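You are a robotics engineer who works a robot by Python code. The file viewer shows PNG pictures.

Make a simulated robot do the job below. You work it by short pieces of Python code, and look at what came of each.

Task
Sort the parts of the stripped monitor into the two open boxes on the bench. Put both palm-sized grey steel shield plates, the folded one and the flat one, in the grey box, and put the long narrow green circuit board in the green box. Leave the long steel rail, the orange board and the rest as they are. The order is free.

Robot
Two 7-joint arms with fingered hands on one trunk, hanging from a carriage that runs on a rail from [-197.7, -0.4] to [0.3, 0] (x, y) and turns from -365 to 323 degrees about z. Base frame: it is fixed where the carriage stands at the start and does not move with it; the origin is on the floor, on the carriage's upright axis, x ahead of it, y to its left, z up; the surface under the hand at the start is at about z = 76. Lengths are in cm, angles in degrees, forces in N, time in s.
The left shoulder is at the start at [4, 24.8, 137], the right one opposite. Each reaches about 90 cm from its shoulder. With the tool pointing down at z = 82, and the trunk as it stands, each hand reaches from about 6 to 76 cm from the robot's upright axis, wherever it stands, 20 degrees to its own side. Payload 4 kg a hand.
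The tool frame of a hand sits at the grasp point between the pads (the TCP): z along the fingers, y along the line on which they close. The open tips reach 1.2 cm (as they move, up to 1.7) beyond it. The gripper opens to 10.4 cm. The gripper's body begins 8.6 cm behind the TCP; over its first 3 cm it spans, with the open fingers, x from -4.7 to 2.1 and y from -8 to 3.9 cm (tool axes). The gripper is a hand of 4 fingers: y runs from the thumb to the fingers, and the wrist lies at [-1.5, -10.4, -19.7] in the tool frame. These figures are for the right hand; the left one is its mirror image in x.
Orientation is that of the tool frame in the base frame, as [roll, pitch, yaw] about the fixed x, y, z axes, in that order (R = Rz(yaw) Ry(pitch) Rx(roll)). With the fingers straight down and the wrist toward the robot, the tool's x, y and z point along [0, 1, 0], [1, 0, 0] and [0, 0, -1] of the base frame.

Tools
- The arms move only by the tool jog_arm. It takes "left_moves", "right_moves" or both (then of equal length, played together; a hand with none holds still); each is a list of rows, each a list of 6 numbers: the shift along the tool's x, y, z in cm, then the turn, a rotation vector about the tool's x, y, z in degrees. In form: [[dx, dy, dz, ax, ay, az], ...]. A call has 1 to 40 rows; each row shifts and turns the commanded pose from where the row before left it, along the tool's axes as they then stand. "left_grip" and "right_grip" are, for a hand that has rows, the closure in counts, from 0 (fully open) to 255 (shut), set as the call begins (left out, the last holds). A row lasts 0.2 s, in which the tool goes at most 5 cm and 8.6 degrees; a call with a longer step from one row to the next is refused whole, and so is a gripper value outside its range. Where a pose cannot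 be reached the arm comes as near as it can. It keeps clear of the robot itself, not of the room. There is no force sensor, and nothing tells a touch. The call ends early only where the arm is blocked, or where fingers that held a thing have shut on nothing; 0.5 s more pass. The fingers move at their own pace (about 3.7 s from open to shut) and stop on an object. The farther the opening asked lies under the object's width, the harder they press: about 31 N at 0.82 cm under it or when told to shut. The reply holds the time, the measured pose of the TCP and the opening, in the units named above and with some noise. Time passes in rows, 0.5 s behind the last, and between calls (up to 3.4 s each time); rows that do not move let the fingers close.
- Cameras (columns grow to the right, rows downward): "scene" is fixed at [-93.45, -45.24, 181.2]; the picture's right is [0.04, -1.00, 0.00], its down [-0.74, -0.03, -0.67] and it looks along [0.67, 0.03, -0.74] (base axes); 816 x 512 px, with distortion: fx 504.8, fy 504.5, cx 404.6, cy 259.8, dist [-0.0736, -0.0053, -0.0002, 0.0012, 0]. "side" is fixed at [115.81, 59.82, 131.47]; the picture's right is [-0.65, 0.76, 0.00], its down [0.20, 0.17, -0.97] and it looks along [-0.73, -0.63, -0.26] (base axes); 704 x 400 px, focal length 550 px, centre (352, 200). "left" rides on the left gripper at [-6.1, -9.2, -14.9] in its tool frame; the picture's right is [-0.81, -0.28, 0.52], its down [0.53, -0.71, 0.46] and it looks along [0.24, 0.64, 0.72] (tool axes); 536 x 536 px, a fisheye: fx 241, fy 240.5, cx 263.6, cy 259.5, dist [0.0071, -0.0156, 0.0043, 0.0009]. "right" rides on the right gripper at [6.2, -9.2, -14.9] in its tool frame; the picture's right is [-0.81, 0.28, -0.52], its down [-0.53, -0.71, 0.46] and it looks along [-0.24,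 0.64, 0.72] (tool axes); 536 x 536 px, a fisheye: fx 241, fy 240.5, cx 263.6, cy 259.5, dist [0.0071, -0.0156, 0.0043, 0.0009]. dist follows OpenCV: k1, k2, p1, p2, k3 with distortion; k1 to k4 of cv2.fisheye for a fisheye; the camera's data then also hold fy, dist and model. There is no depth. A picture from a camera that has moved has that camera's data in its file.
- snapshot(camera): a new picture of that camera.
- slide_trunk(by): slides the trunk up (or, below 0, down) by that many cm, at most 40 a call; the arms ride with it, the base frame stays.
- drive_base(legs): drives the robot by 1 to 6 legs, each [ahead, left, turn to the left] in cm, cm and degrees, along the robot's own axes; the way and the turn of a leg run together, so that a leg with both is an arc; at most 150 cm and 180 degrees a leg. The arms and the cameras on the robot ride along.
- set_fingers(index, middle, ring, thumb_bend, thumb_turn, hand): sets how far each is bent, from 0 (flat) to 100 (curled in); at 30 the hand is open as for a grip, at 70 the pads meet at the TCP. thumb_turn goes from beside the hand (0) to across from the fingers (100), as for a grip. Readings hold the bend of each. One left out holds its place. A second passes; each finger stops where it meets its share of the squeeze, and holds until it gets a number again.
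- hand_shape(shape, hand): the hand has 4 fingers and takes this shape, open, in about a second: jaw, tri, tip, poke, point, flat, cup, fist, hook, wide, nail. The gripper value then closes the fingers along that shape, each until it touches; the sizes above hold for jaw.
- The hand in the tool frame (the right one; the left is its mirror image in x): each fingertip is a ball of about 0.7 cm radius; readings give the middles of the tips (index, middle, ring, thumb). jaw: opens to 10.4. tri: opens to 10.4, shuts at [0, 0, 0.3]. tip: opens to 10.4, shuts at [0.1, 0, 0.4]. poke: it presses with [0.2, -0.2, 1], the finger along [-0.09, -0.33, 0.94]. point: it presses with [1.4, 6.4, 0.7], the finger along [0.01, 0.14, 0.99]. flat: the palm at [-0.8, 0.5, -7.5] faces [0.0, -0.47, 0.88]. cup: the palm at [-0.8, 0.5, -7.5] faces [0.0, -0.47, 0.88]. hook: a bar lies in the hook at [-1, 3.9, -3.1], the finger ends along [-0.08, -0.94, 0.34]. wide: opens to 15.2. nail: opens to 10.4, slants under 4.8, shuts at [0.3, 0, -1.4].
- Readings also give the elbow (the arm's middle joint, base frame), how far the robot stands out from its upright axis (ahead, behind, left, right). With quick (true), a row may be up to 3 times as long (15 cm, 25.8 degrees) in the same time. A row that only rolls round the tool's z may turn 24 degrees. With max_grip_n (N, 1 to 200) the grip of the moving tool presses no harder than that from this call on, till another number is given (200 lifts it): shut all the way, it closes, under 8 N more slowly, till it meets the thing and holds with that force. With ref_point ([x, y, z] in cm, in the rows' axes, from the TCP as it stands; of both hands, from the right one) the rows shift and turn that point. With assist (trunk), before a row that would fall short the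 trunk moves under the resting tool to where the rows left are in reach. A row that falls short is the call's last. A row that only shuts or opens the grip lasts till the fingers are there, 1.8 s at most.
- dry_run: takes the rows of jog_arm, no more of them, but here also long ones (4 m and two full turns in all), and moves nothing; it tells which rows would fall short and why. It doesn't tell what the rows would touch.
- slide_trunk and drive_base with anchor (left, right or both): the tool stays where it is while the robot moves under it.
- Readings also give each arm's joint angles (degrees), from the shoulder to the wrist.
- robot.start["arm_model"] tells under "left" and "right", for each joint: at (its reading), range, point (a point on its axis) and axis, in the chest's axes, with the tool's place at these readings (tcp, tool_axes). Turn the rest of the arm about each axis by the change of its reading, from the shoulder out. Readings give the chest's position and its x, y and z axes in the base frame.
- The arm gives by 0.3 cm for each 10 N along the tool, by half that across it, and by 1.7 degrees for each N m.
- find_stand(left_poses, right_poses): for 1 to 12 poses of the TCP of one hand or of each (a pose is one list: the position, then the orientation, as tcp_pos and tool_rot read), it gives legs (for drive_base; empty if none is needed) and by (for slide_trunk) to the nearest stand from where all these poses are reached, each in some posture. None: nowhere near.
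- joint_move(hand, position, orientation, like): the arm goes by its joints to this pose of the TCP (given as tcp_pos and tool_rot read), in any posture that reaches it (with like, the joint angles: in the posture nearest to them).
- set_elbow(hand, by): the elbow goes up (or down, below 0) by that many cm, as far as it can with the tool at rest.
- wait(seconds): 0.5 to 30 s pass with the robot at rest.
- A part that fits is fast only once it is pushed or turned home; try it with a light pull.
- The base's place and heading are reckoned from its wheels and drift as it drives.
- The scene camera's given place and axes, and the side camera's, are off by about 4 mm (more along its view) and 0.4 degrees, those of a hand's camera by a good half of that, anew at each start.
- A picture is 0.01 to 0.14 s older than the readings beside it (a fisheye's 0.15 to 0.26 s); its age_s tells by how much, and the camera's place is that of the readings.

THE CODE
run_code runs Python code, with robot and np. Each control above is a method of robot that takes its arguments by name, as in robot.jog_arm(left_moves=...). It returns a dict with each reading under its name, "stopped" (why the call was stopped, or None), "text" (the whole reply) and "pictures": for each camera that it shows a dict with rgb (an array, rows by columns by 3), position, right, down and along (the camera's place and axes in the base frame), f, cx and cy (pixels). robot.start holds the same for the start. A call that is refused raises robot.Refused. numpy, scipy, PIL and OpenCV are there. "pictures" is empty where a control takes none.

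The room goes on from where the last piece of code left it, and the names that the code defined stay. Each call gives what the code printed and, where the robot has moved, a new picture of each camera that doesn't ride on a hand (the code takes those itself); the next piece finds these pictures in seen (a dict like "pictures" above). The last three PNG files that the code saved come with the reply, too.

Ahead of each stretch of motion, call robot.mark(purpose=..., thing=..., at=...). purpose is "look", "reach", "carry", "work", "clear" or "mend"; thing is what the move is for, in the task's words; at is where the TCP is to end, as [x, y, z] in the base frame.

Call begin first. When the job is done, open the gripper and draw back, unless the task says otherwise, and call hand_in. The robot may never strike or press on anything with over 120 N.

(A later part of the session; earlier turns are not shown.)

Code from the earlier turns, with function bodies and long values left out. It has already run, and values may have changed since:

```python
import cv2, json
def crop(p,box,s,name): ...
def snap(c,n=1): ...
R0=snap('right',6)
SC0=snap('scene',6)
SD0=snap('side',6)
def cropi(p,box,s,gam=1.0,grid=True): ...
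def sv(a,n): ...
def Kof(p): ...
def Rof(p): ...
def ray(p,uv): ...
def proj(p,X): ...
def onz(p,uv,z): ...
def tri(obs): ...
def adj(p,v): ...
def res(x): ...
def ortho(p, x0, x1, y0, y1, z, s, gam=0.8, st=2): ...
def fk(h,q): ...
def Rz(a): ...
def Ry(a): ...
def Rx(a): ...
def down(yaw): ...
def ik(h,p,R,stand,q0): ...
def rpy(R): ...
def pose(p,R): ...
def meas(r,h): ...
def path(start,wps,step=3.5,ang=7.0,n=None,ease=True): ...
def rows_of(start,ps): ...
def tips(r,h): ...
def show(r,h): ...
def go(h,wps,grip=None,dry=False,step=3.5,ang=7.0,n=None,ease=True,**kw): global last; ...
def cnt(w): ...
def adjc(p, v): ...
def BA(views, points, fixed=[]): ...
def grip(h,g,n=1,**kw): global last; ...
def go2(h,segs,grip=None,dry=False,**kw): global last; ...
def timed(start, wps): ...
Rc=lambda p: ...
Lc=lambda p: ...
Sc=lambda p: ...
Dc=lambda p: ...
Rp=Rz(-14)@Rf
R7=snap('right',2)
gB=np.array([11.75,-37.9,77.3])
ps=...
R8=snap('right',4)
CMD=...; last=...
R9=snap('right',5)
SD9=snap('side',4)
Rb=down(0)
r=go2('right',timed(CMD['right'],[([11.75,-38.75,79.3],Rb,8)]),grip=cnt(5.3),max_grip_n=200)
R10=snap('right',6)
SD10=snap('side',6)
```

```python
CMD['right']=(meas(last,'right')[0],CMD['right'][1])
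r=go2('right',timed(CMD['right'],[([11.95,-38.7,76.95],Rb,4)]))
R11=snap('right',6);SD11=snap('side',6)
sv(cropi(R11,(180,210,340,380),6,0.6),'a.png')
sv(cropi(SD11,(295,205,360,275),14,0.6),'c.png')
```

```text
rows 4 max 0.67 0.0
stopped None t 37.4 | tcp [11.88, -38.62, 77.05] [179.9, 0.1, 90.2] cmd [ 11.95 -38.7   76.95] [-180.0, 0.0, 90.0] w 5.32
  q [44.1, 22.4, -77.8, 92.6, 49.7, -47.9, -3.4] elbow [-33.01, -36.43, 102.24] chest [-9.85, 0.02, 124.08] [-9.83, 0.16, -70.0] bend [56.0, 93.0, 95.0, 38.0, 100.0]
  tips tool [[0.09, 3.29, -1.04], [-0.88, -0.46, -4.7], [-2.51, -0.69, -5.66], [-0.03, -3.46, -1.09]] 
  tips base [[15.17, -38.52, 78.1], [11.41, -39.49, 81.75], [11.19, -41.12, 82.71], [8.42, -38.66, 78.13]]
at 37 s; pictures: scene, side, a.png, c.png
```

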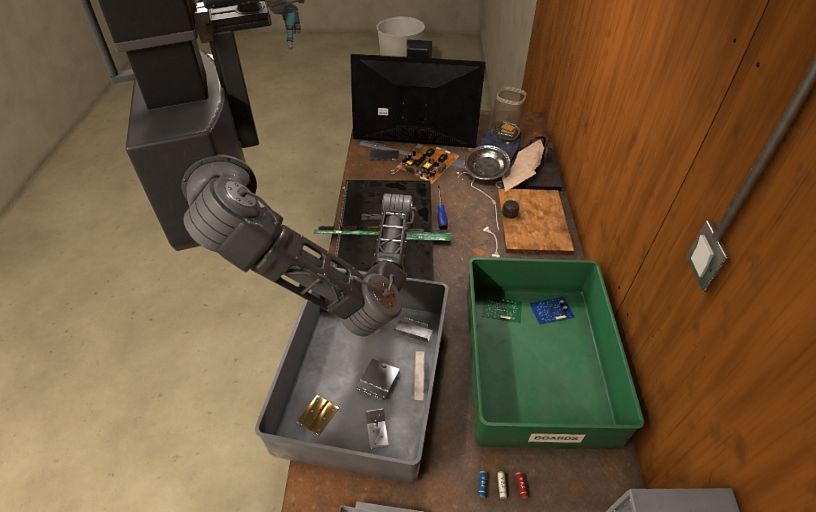

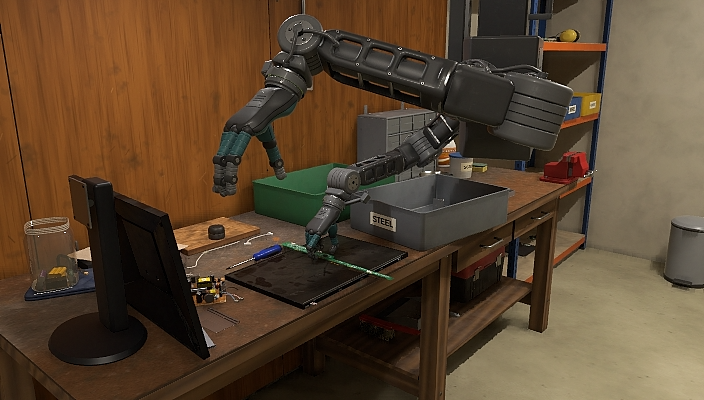

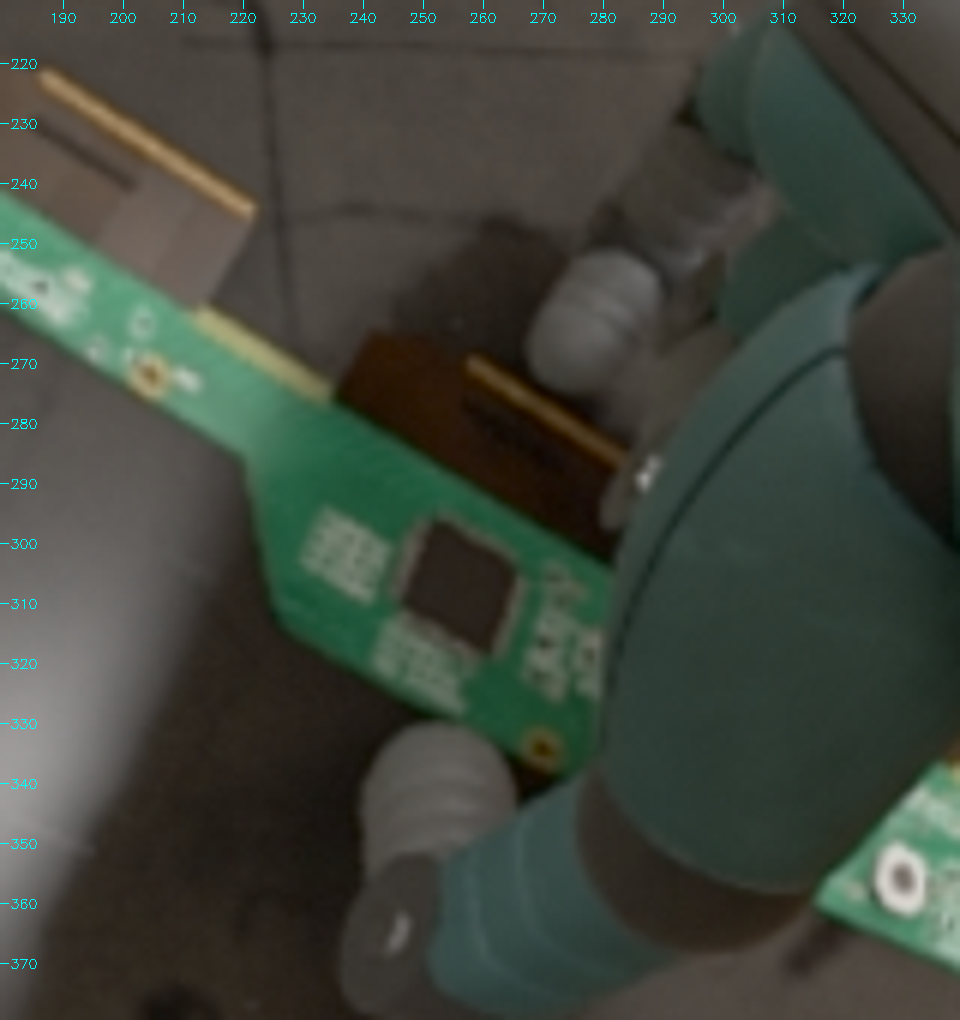

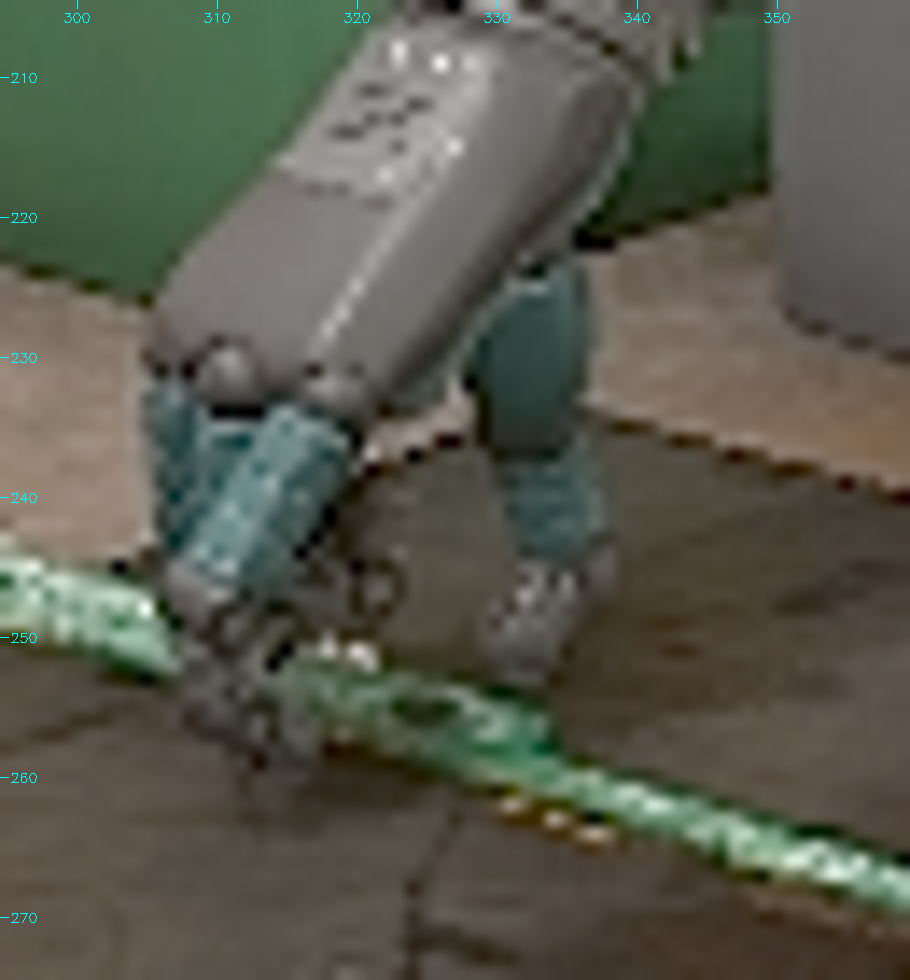

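```python
p0=CMD['right'][0]
ps=[(p0+[0,0,-d],Rb) for d in [0.1,0.17,0.22,0.22,0.22,0.22,0.22]]
r=go2('right',ps,grip=255,max_grip_n=5)
R12=snap('right',6);SD12=snap('side',6)
sv(cropi(R12,(180,210,340,380),6,0.6),'a.png')
sv(cropi(SD12,(275,205,405,290),10,0.6),'c.png')
sv(ortho(Rc(R12),4,20,-58,-12,77.5,28),'b.png')
```

```text
rows 7 max 0.1 0.0
stopped None t 39.1 | tcp [11.83, -38.61, 76.96] [179.9, 0.2, 90.2] cmd [ 11.95 -38.7   76.73] [180.0, 0.0, 90.0] w 3.65
  q [43.9, 22.4, -77.8, 92.4, 49.5, -47.6, -3.5] elbow [-33.36, -36.38, 102.01] chest [-9.85, 0.01, 124.08] [-9.83, 0.16, -70.0] bend [67.0, 98.0, 100.0, 44.0, 100.0]
  tips tool [[0.23, 2.51, -1.42], [-0.87, -0.38, -5.51], [-2.54, -0.67, -6.24], [0.13, -2.83, -1.46]] 
  tips base [[14.34, -38.37, 78.38], [11.44, -39.46, 82.47], [11.16, -41.13, 83.21], [9.0, -38.48, 78.41]]
at 39 s; pictures: scene, side, a.png, c.png, b.png
```

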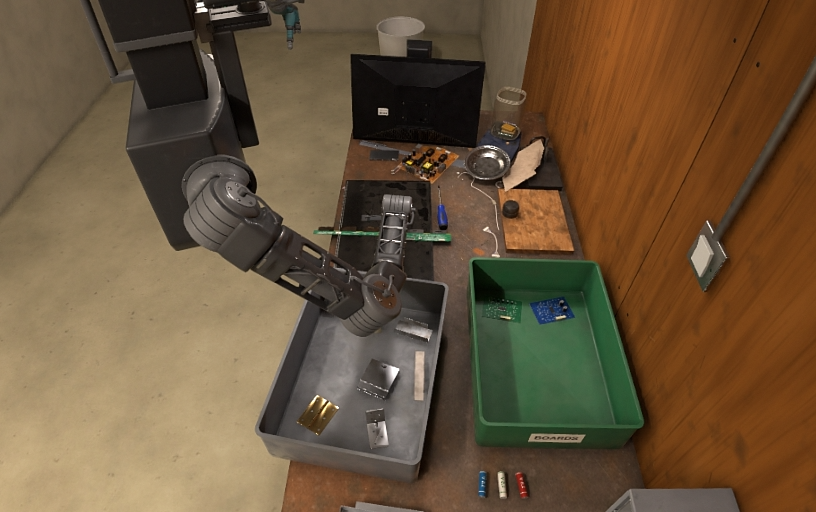

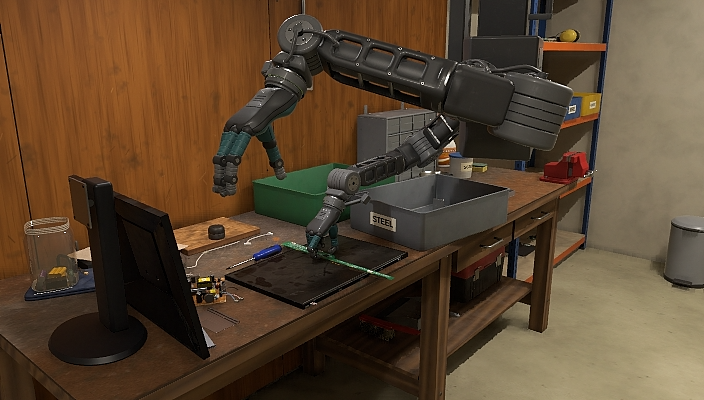

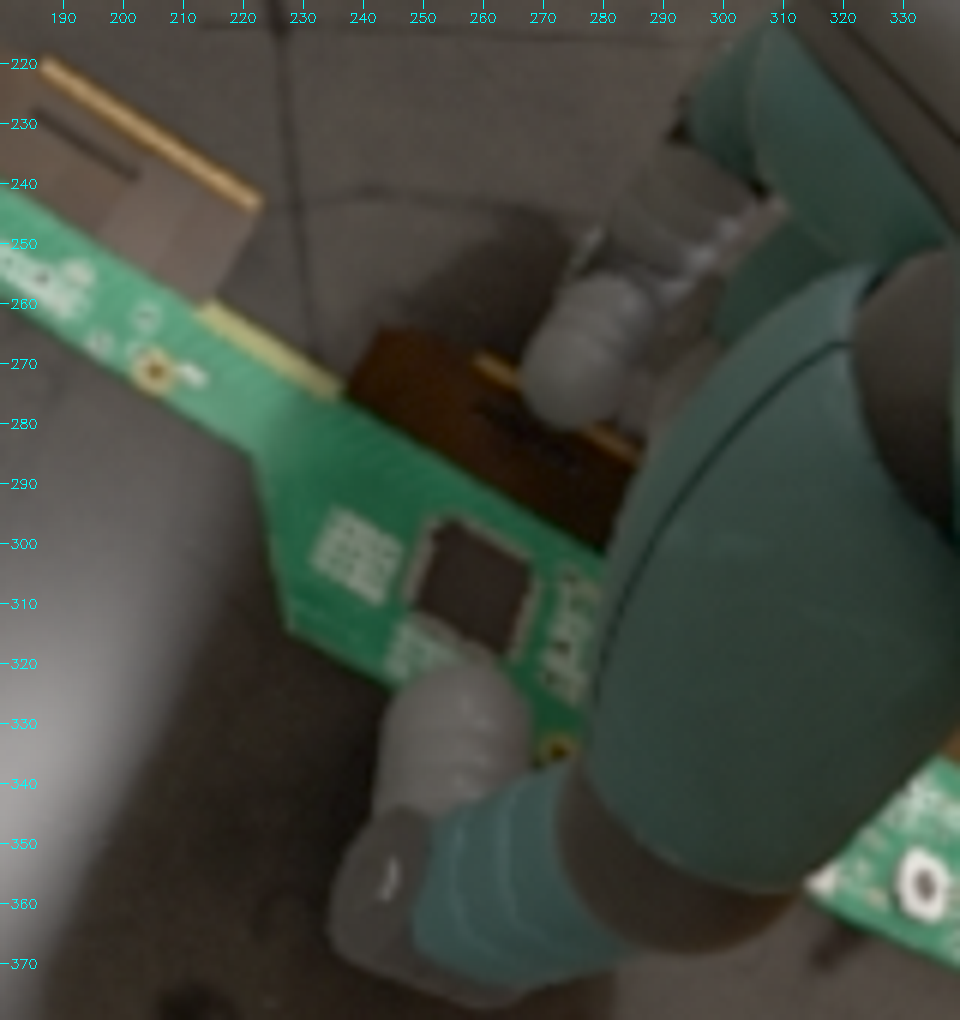

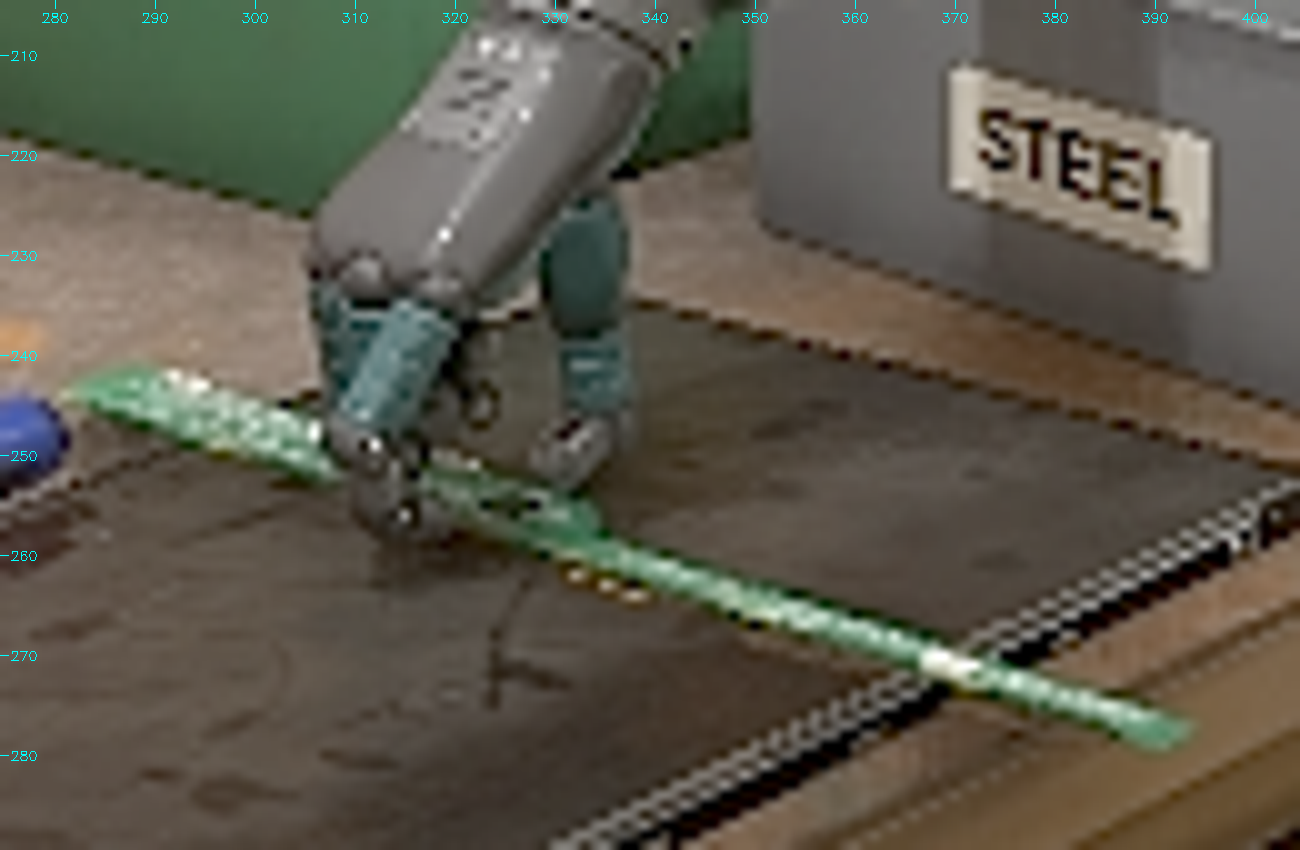

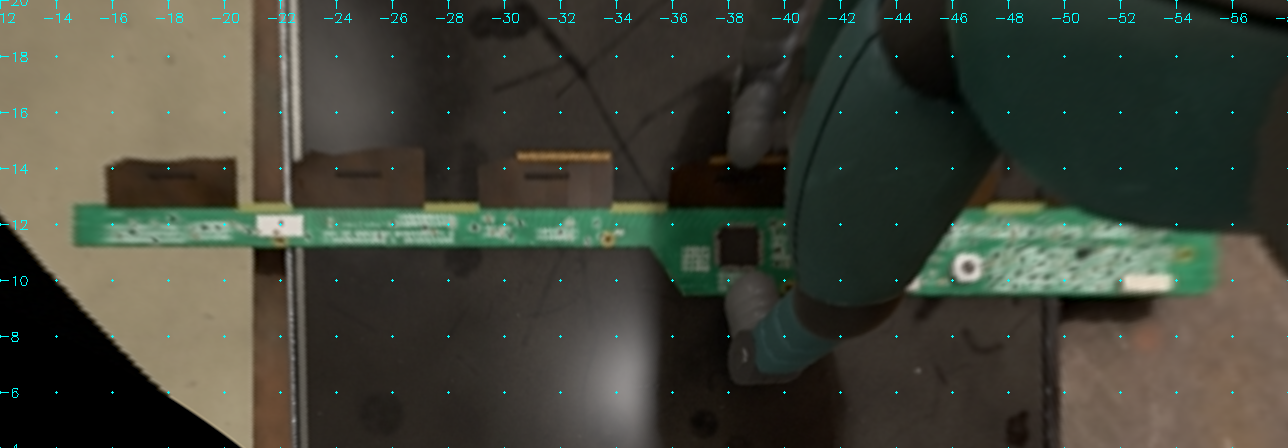

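```python
R13=snap('right',6);SD13=snap('side',8)
print(robot.dry_run(right_moves=[[0]*6])['text'])
sv(np.hstack([cropi(c,(230,235,310,360),6,0.55) for c in (R11,R12,R13)]),'a.png')
sv(np.hstack([cropi(c,(303,235,343,268),13,0.55) for c in (SD11,SD12,SD13)]),'c.png')
```

```text
every row is in reach
right fingertips at the last pose, as now bent (base frame): [[14.4, -38.4, 78.2], [11.5, -39.5, 82.3], [11.2, -41.1, 83.1], [9.1, -38.5, 78.2]]
at 39 s; pictures: scene, side, a.png, c.png
```

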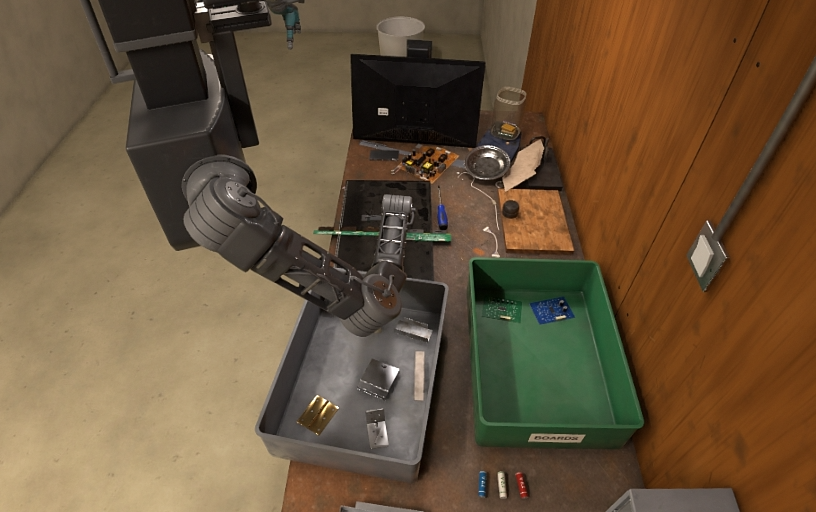

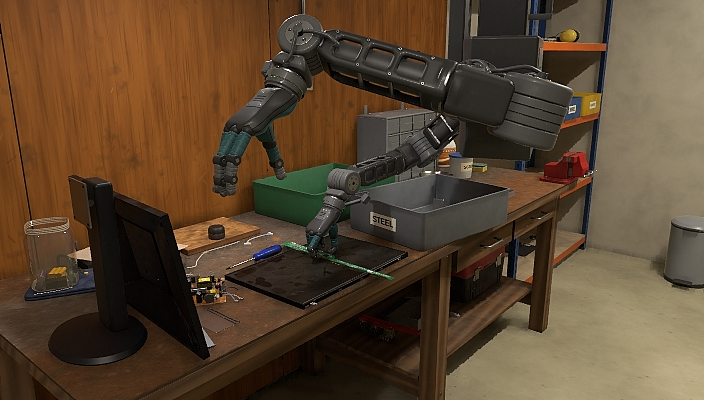

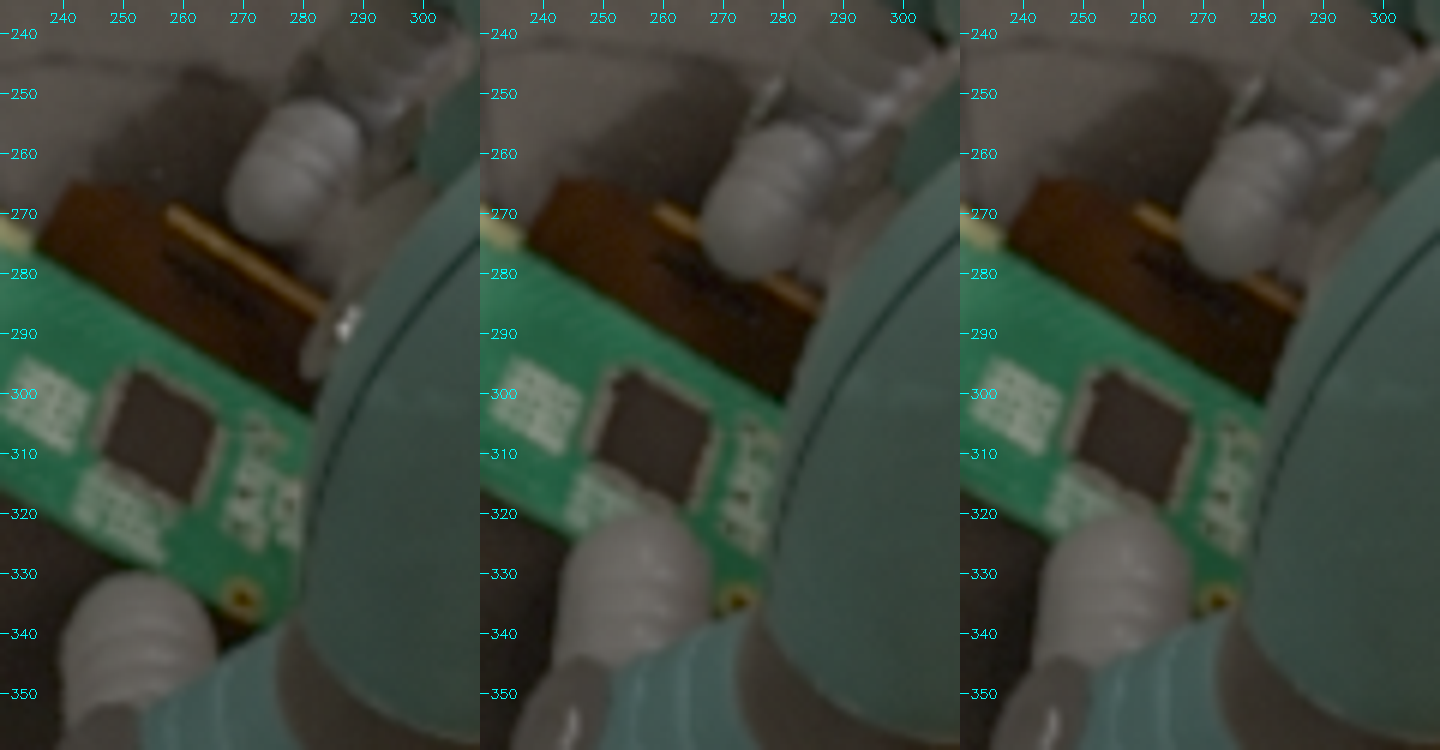

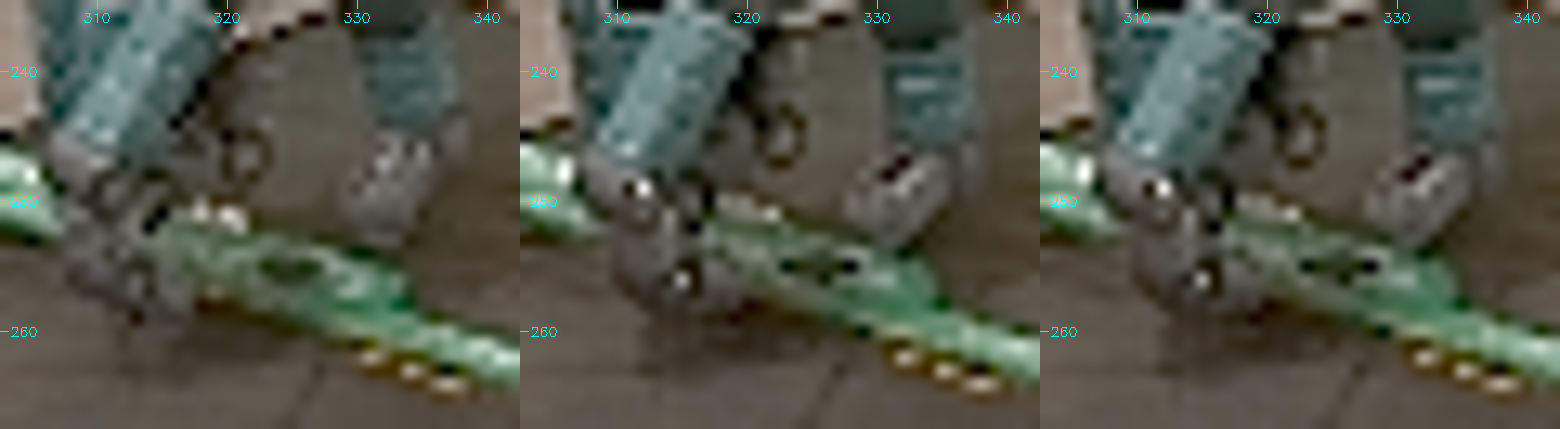

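```python
pB=np.array([-32,-76,77.])
robot.mark(purpose='carry',thing='long narrow green circuit board',at=pB.tolist())
p0=CMD['right'][0]
ps=[(p0+[0,0,d],Rb) for d in [0.4,1.1,1.9,2.7,3.3]]
r=go2('right',ps)
R14=snap('right',4);SD14=snap('side',4)
sv(np.hstack([cropi(c,(210,235,330,380),6,0.55) for c in (R13,R14)]),'a.png')
sv(cropi(SD14,(275,195,405,290),10,0.6),'c.png')
```

```text
rows 5 max 0.8 0.0
stopped stopped in row 5 (right hand): the held thing left the tool; the commanded pose is now the measured one t 40.5 | tcp [11.75, -38.72, 80.09] [-180.0, 0.2, 90.2] cmd [ 11.75 -38.72  80.09] [-180.0, 0.2, 90.2] w 2.15
  q [45.6, 23.5, -76.4, 96.6, 50.2, -51.4, -1.6] elbow [-33.47, -37.06, 102.62] chest [-9.85, 0.02, 124.08] [-9.83, 0.16, -70.0] bend [72.0, 93.0, 95.0, 50.0, 100.0]
  tips tool [[0.31, 1.58, -1.37], [-0.89, -0.4, -4.73], [-2.42, -0.69, -5.62], [0.14, -1.96, -1.44]] 
  tips base [[13.33, -38.4, 81.46], [11.35, -39.59, 84.82], [11.07, -41.12, 85.72], [9.79, -38.58, 81.53]]
clock: 40.5
left_tcp_pos: [63.44, -4.28, 113.15]
left_tool_rot: [179.9, 0.1, 90.4]
left_gripper_width: 10.38
left_shape: jaw
left_bend: [30.0, 30.0, 30.0, 30.0, 97.0]
left_fingertips: [[-0.56, 5.76, 0.35], [1.14, 5.92, 0.38], [2.82, 6.05, 0.05], [-0.07, -5.94, 0.23]]
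left_joint angles: [94.6, 119.7, -78.3, 118.4, 61.2, -89.9, 64.8]
left_elbow: [37.86, 27.83, 123.76]
right_tcp_pos: [11.75, -38.72, 80.09]
right_tool_rot: [-180.0, 0.2, 90.2]
right_gripper_width: 2.15
right_shape: nail
right_bend: [72.0, 93.0, 95.0, 50.0, 100.0]
right_fingertips: [[0.31, 1.58, -1.37], [-0.89, -0.4, -4.73], [-2.42, -0.69, -5.62], [0.14, -1.96, -1.44]]
right_joint angles: [45.6, 23.5, -76.4, 96.6, 50.2, -51.4, -1.6]
right_elbow: [-33.47, -37.06, 102.62]
right joints allow a turn about the tool's z of: [120.0, -160.0]
trunk travel left (down, up): [-52.2, 24.1]
robot x, y, heading: [-9.83, 0.16, -70.0]
stands out: [49.1, 16.5, 75.2, 42.0]
chest position: [-9.85, 0.02, 124.08]
chest axes: [[0.3456, -0.9384, 0.0], [0.9384, 0.3456, -0.0001], [0.0, 0.0, 1.0]]
stopped in row 5 (right hand): the held thing left the tool; the commanded pose is now the measured one
at 41 s; pictures: scene, side, a.png, c.png
```

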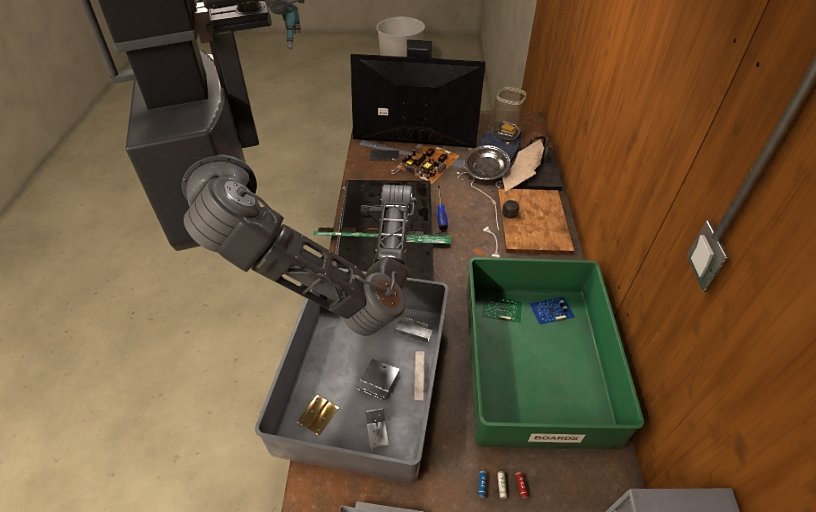

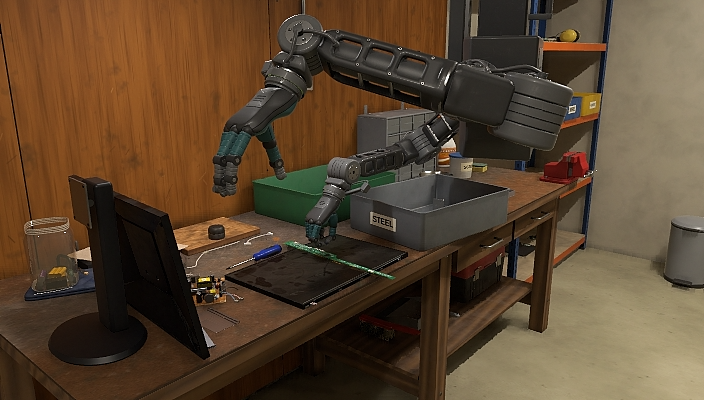

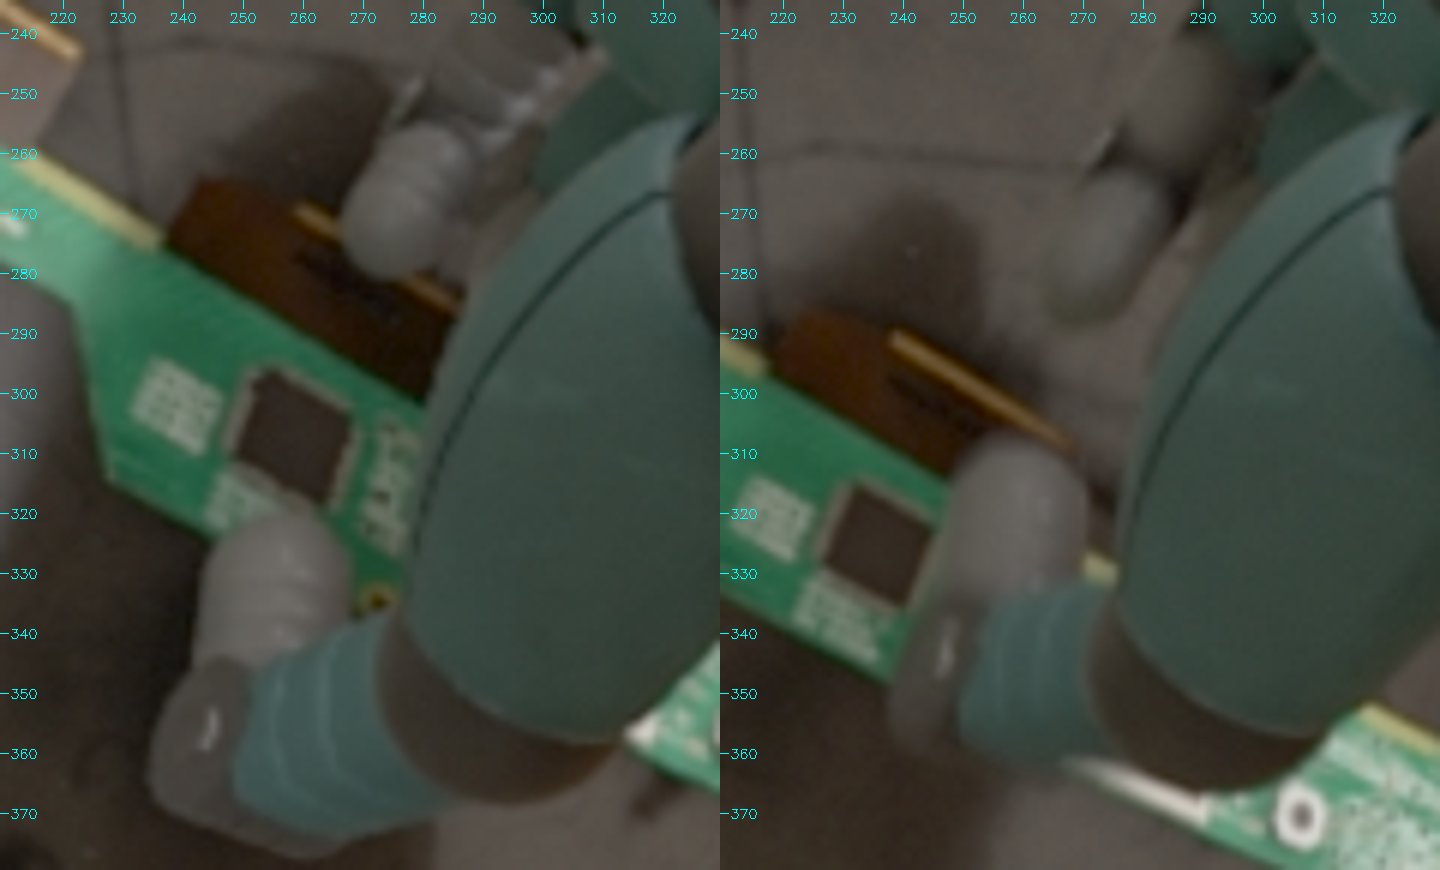

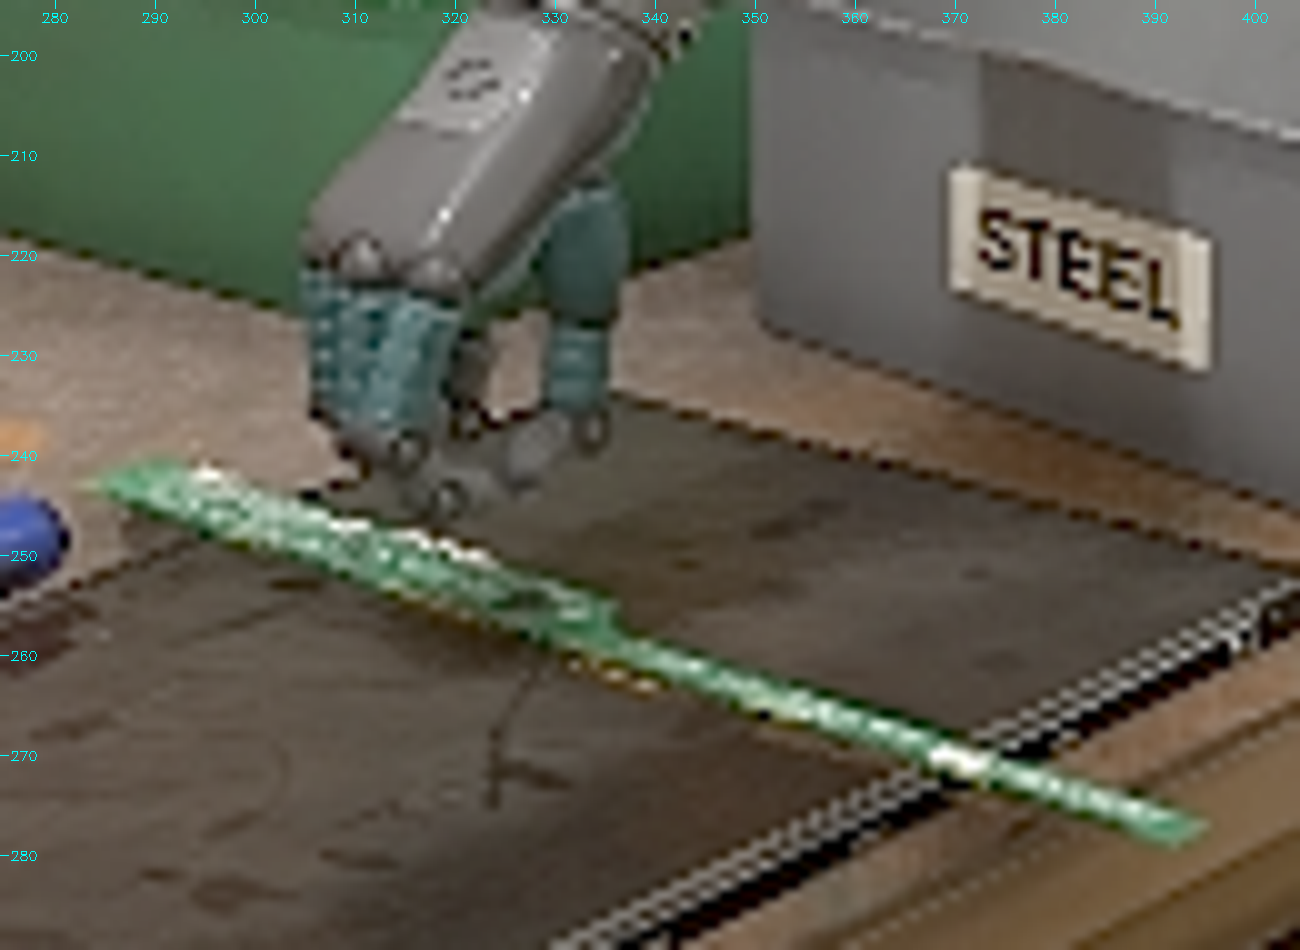

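```python
R15=snap('right',6);SD15=snap('side',10);SC15=snap('scene',6);L15=snap('left',8)
def zfit(pa,pb,x0,x1,y0,y1,zs):
    out=[]
    for z in zs:
        A=[]
        for p in (pa,pb):
            xs=np.arange(x1,x0,-.03);ys=np.arange(y1,y0,-.03);X_,Y_=np.meshgrid(xs,ys,indexing='ij')
            uv=proj(p,np.c_[X_.ravel(),Y_.ravel(),np.full(X_.size,z)]).reshape(X_.shape+(2,)).astype(np.float32)
            a=cv2.remap(np.asarray(p['rgb'],np.float32).mean(2),uv[...,0],uv[...,1],cv2.INTER_CUBIC)
            a=cv2.GaussianBlur(a,(0,0),3)-cv2.GaussianBlur(a,(0,0),15);A.append((a-a.mean())/a.std())
        out.append((A[0]*A[1]).mean())
    return round(zs[int(np.argmax(out))],2),round(float(max(out)),2)
zs=np.arange(76.5,79,.05)
for a,b,n in [(R9,R11,'9-11'),(R8,R11,'8-11'),(R9,R10,'9-10')]:
    a,b=Rc(a),Rc(b)
    print(n,'panel',zfit(a,b,15.3,19,-34,-29,zs),'board',zfit(a,b,11.5,12.6,-34.5,-29,zs),'boardw',zfit(a,b,10.3,11.6,-37.3,-36,zs),'tab3',zfit(a,b,14,14.9,-34,-30,zs),'tab4',zfit(a,b,13.9,14.7,-39,-36.8,zs))
sv(cropi(SD15,(200,140,295,205),14,0.6),'a.png')
sv(np.hstack([cropi(R15,(230,240,310,360),8,0.55),cropi(L15,(195,210,275,330),8,0.6)]),'b.png')
sv(np.vstack([ortho(c,6,18,-58,-12,77.5,28) for c in (Rc(R15),Sc(SC15),Dc(SD15))]),'c.png')
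print('tab4 corner',tri([(Rc(R11),(257.5,269.5)),(Rc(R10),(246.5,276.5)),(Rc(R9),(227,299.5))]))
print('tab4 corner abs',tri([(Rc(R0),(67,441.5)),(Sc(SC0),(389.5,227)),(Dc(SD0),(320,257.5))]),tri([(Rc(R0),(82,450.5)),(Sc(SC0),(400.5,227.3)),(Dc(SD0),(311.5,254.5))]))
```

```text
9-11 panel (np.float64(77.2), 0.96) board (np.float64(77.05), 0.92) boardw (np.float64(77.25), 0.98) tab3 (np.float64(77.65), 0.98) tab4 (np.float64(77.65), 0.89)
8-11 panel (np.float64(77.05), 0.94) board (np.float64(77.0), 0.92) boardw (np.float64(77.15), 0.95) tab3 (np.float64(77.45), 0.83) tab4 (np.float64(77.6), 0.82)
9-10 panel (np.float64(77.7), 0.95) board (np.float64(78.05), 0.95) boardw (np.float64(78.2), 0.97) tab3 (np.float64(78.2), 0.99) tab4 (np.float64(78.15), 0.83)
tab4 corner (array([ 13.99, -37.05,  78.06]), [[0.0, -0.7], [0.0, 0.9], [-0.0, -0.2]])
tab4 corner abs (array([ 14.44, -37.12,  78.24]), [[0.6, -0.5], [0.6, -0.3], [1.2, -0.0]]) (array([ 14.43, -40.33,  78.29]), [[0.9, -0.4], [0.5, -0.4], [1.3, 0.1]])
at 41 s; pictures: a.png, b.png, c.png
```

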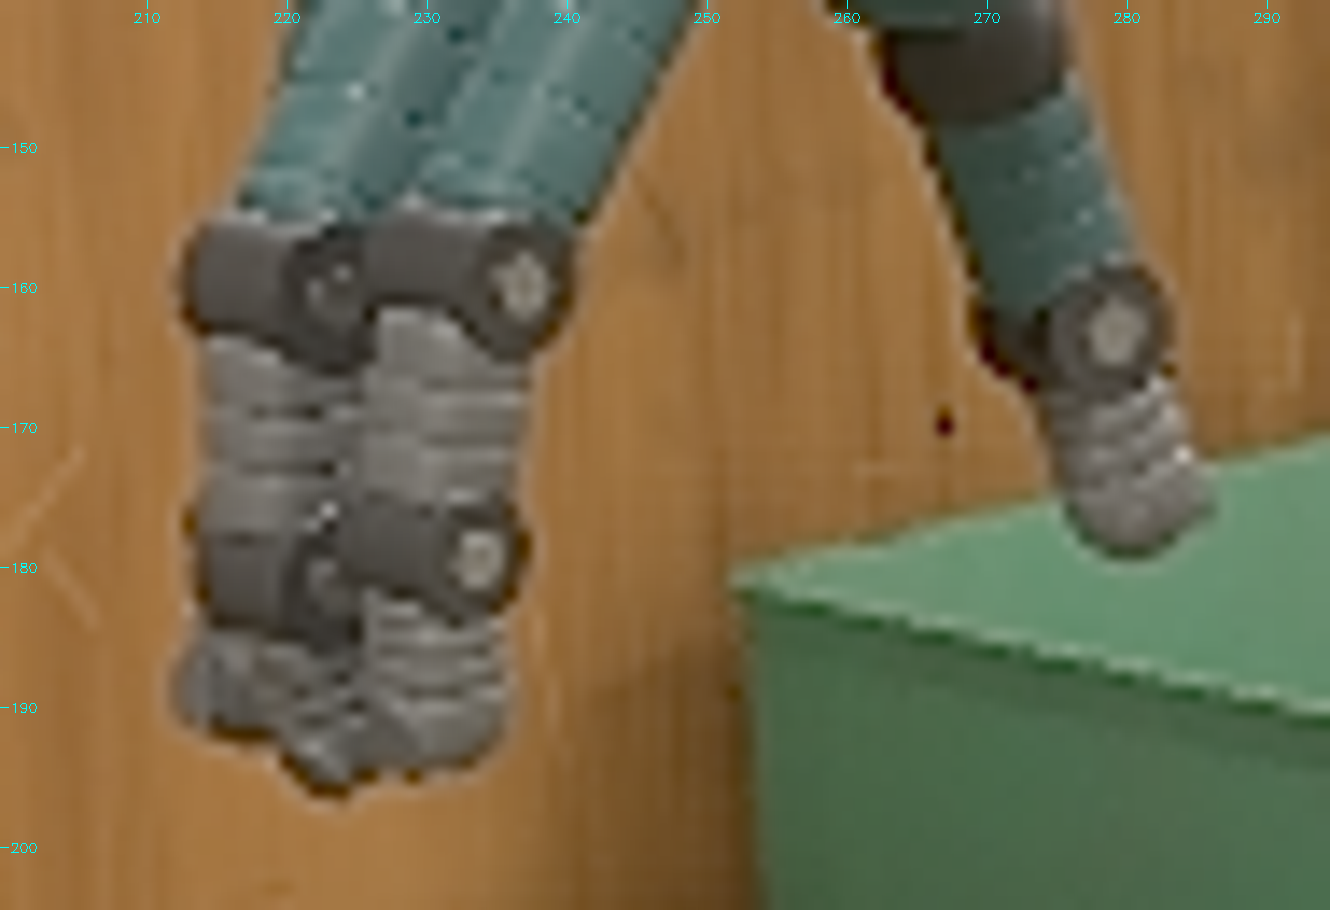

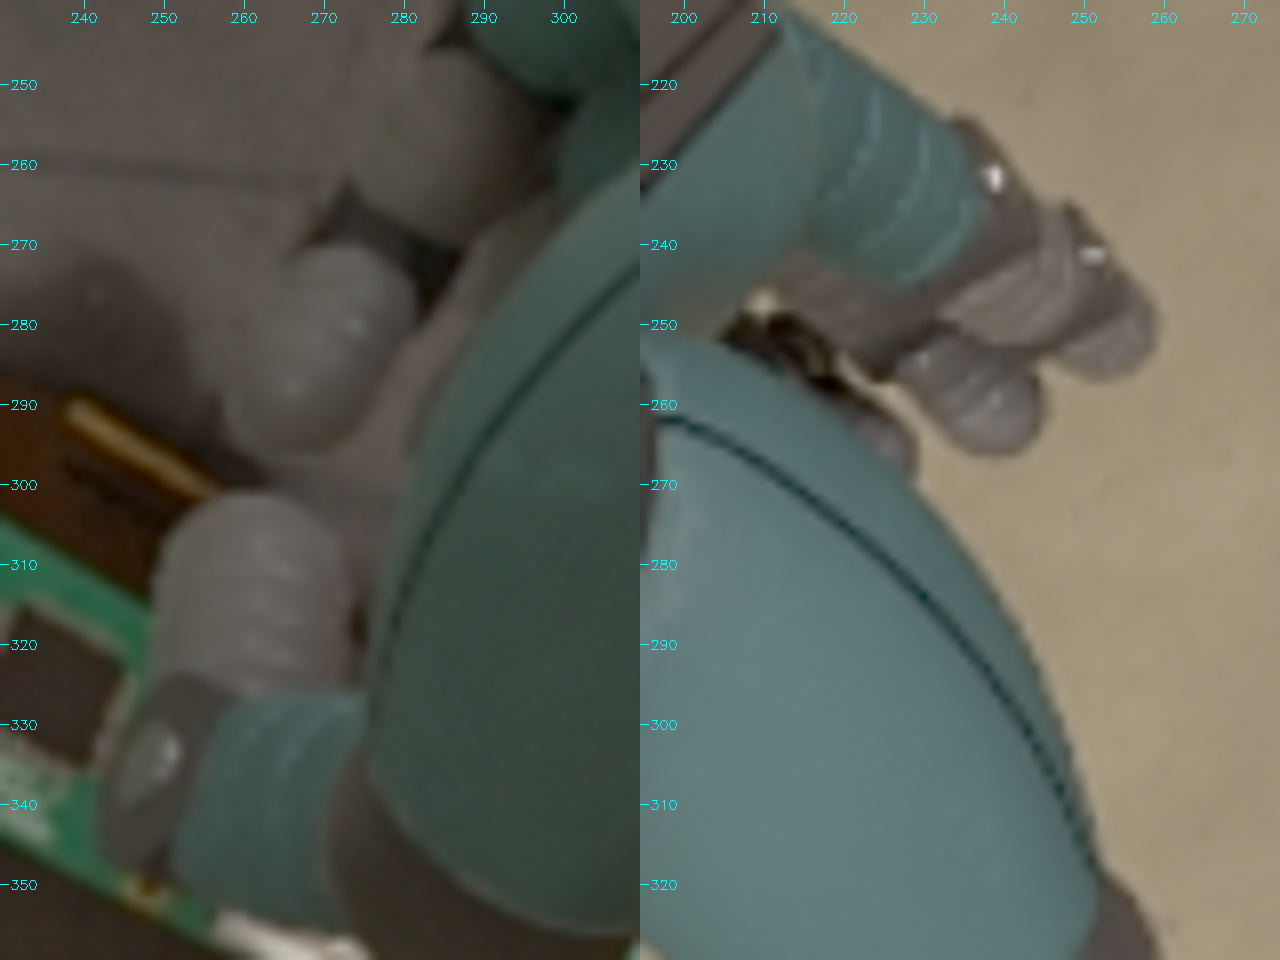

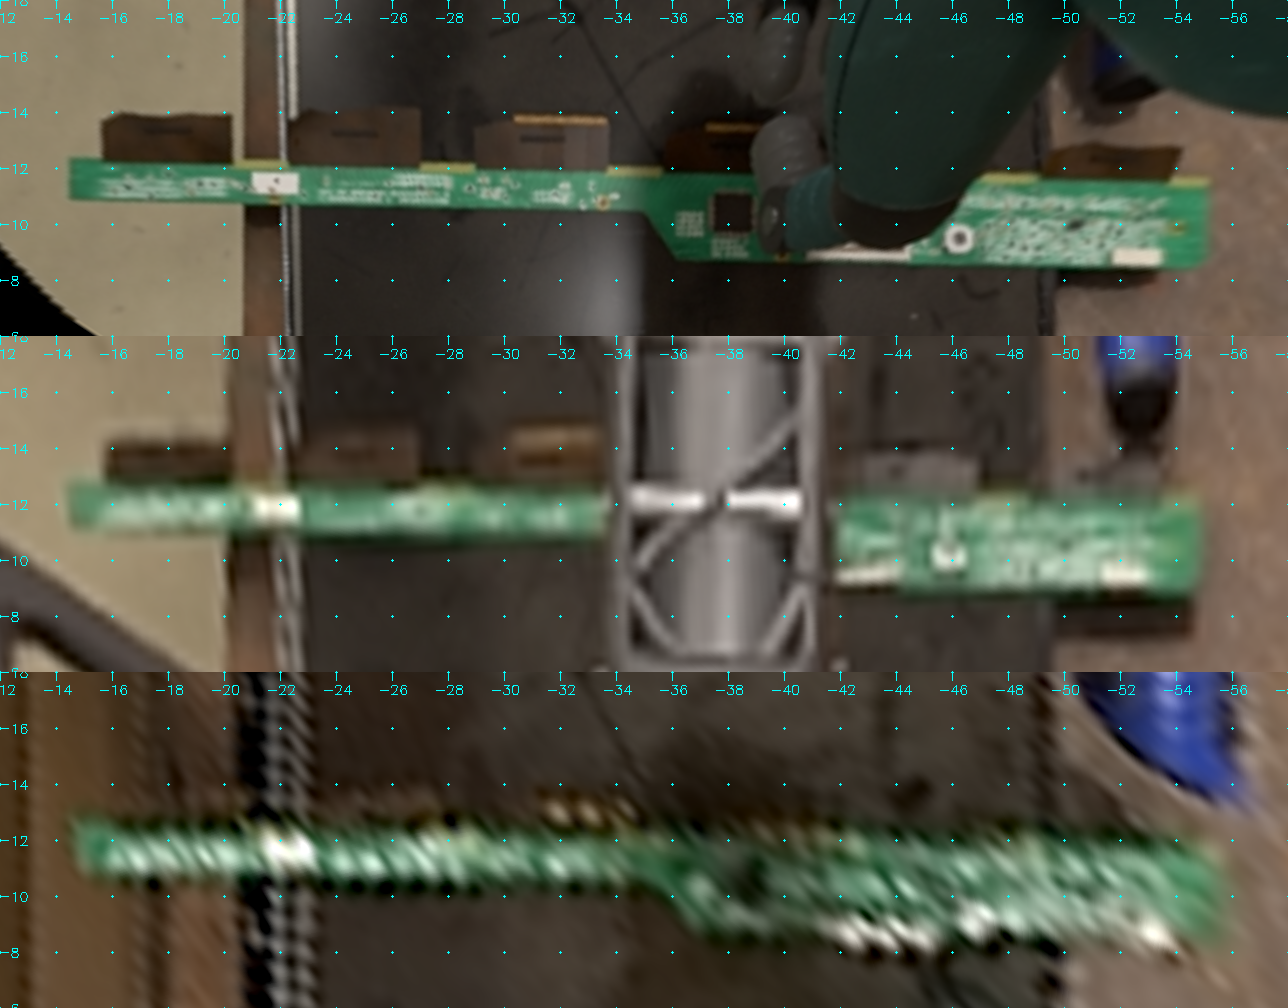

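```python
Rb=down(-1)
gB=np.array([11.1,-38.7,76.95])
robot.mark(purpose='mend',thing='long narrow green circuit board',at=gB.tolist())
r=go2('right',timed(CMD['right'],[([11.1,-38.7,78.3],Rb,8),(gB,Rb,3)]),grip=cnt(4.6),max_grip_n=200)
R16=snap('right',6);SD16=snap('side',8)
sv(np.hstack([cropi(c,(230,235,310,360),6,0.55) for c in (R11,R13,R16)]),'a.png')
sv(np.hstack([cropi(c,(303,235,343,268),13,0.55) for c in (SD11,SD13,SD16)]),'c.png')
print(proj(Rc(R16),tips(r,'right')))
```

```text
rows 11 max 0.58 0.22
stopped None t 43.8 | tcp [11.3, -38.6, 76.98] [-179.9, 0.1, 89.3] cmd [ 11.1  -38.7   76.95] [180.0, 0.0, 89.0] w 4.64
  q [43.0, 23.5, -77.2, 93.9, 48.3, -48.1, -2.2] elbow [-33.96, -36.37, 101.96] chest [-9.85, 0.02, 124.08] [-9.83, 0.16, -70.0] bend [61.0, 93.0, 95.0, 39.0, 100.0]
  tips tool [[0.12, 2.97, -1.41], [-0.96, -0.38, -4.63], [-2.52, -0.68, -5.48], [0.07, -3.08, -1.37]] 
  tips base [[14.27, -38.51, 78.38], [10.92, -39.55, 81.61], [10.6, -41.1, 82.47], [8.22, -38.49, 78.36]]
[[280.09 265.75]
 [309.84 290.82]
 [335.51 301.25]
 [259.28 332.57]]
at 44 s; pictures: scene, side, a.png, c.png
```

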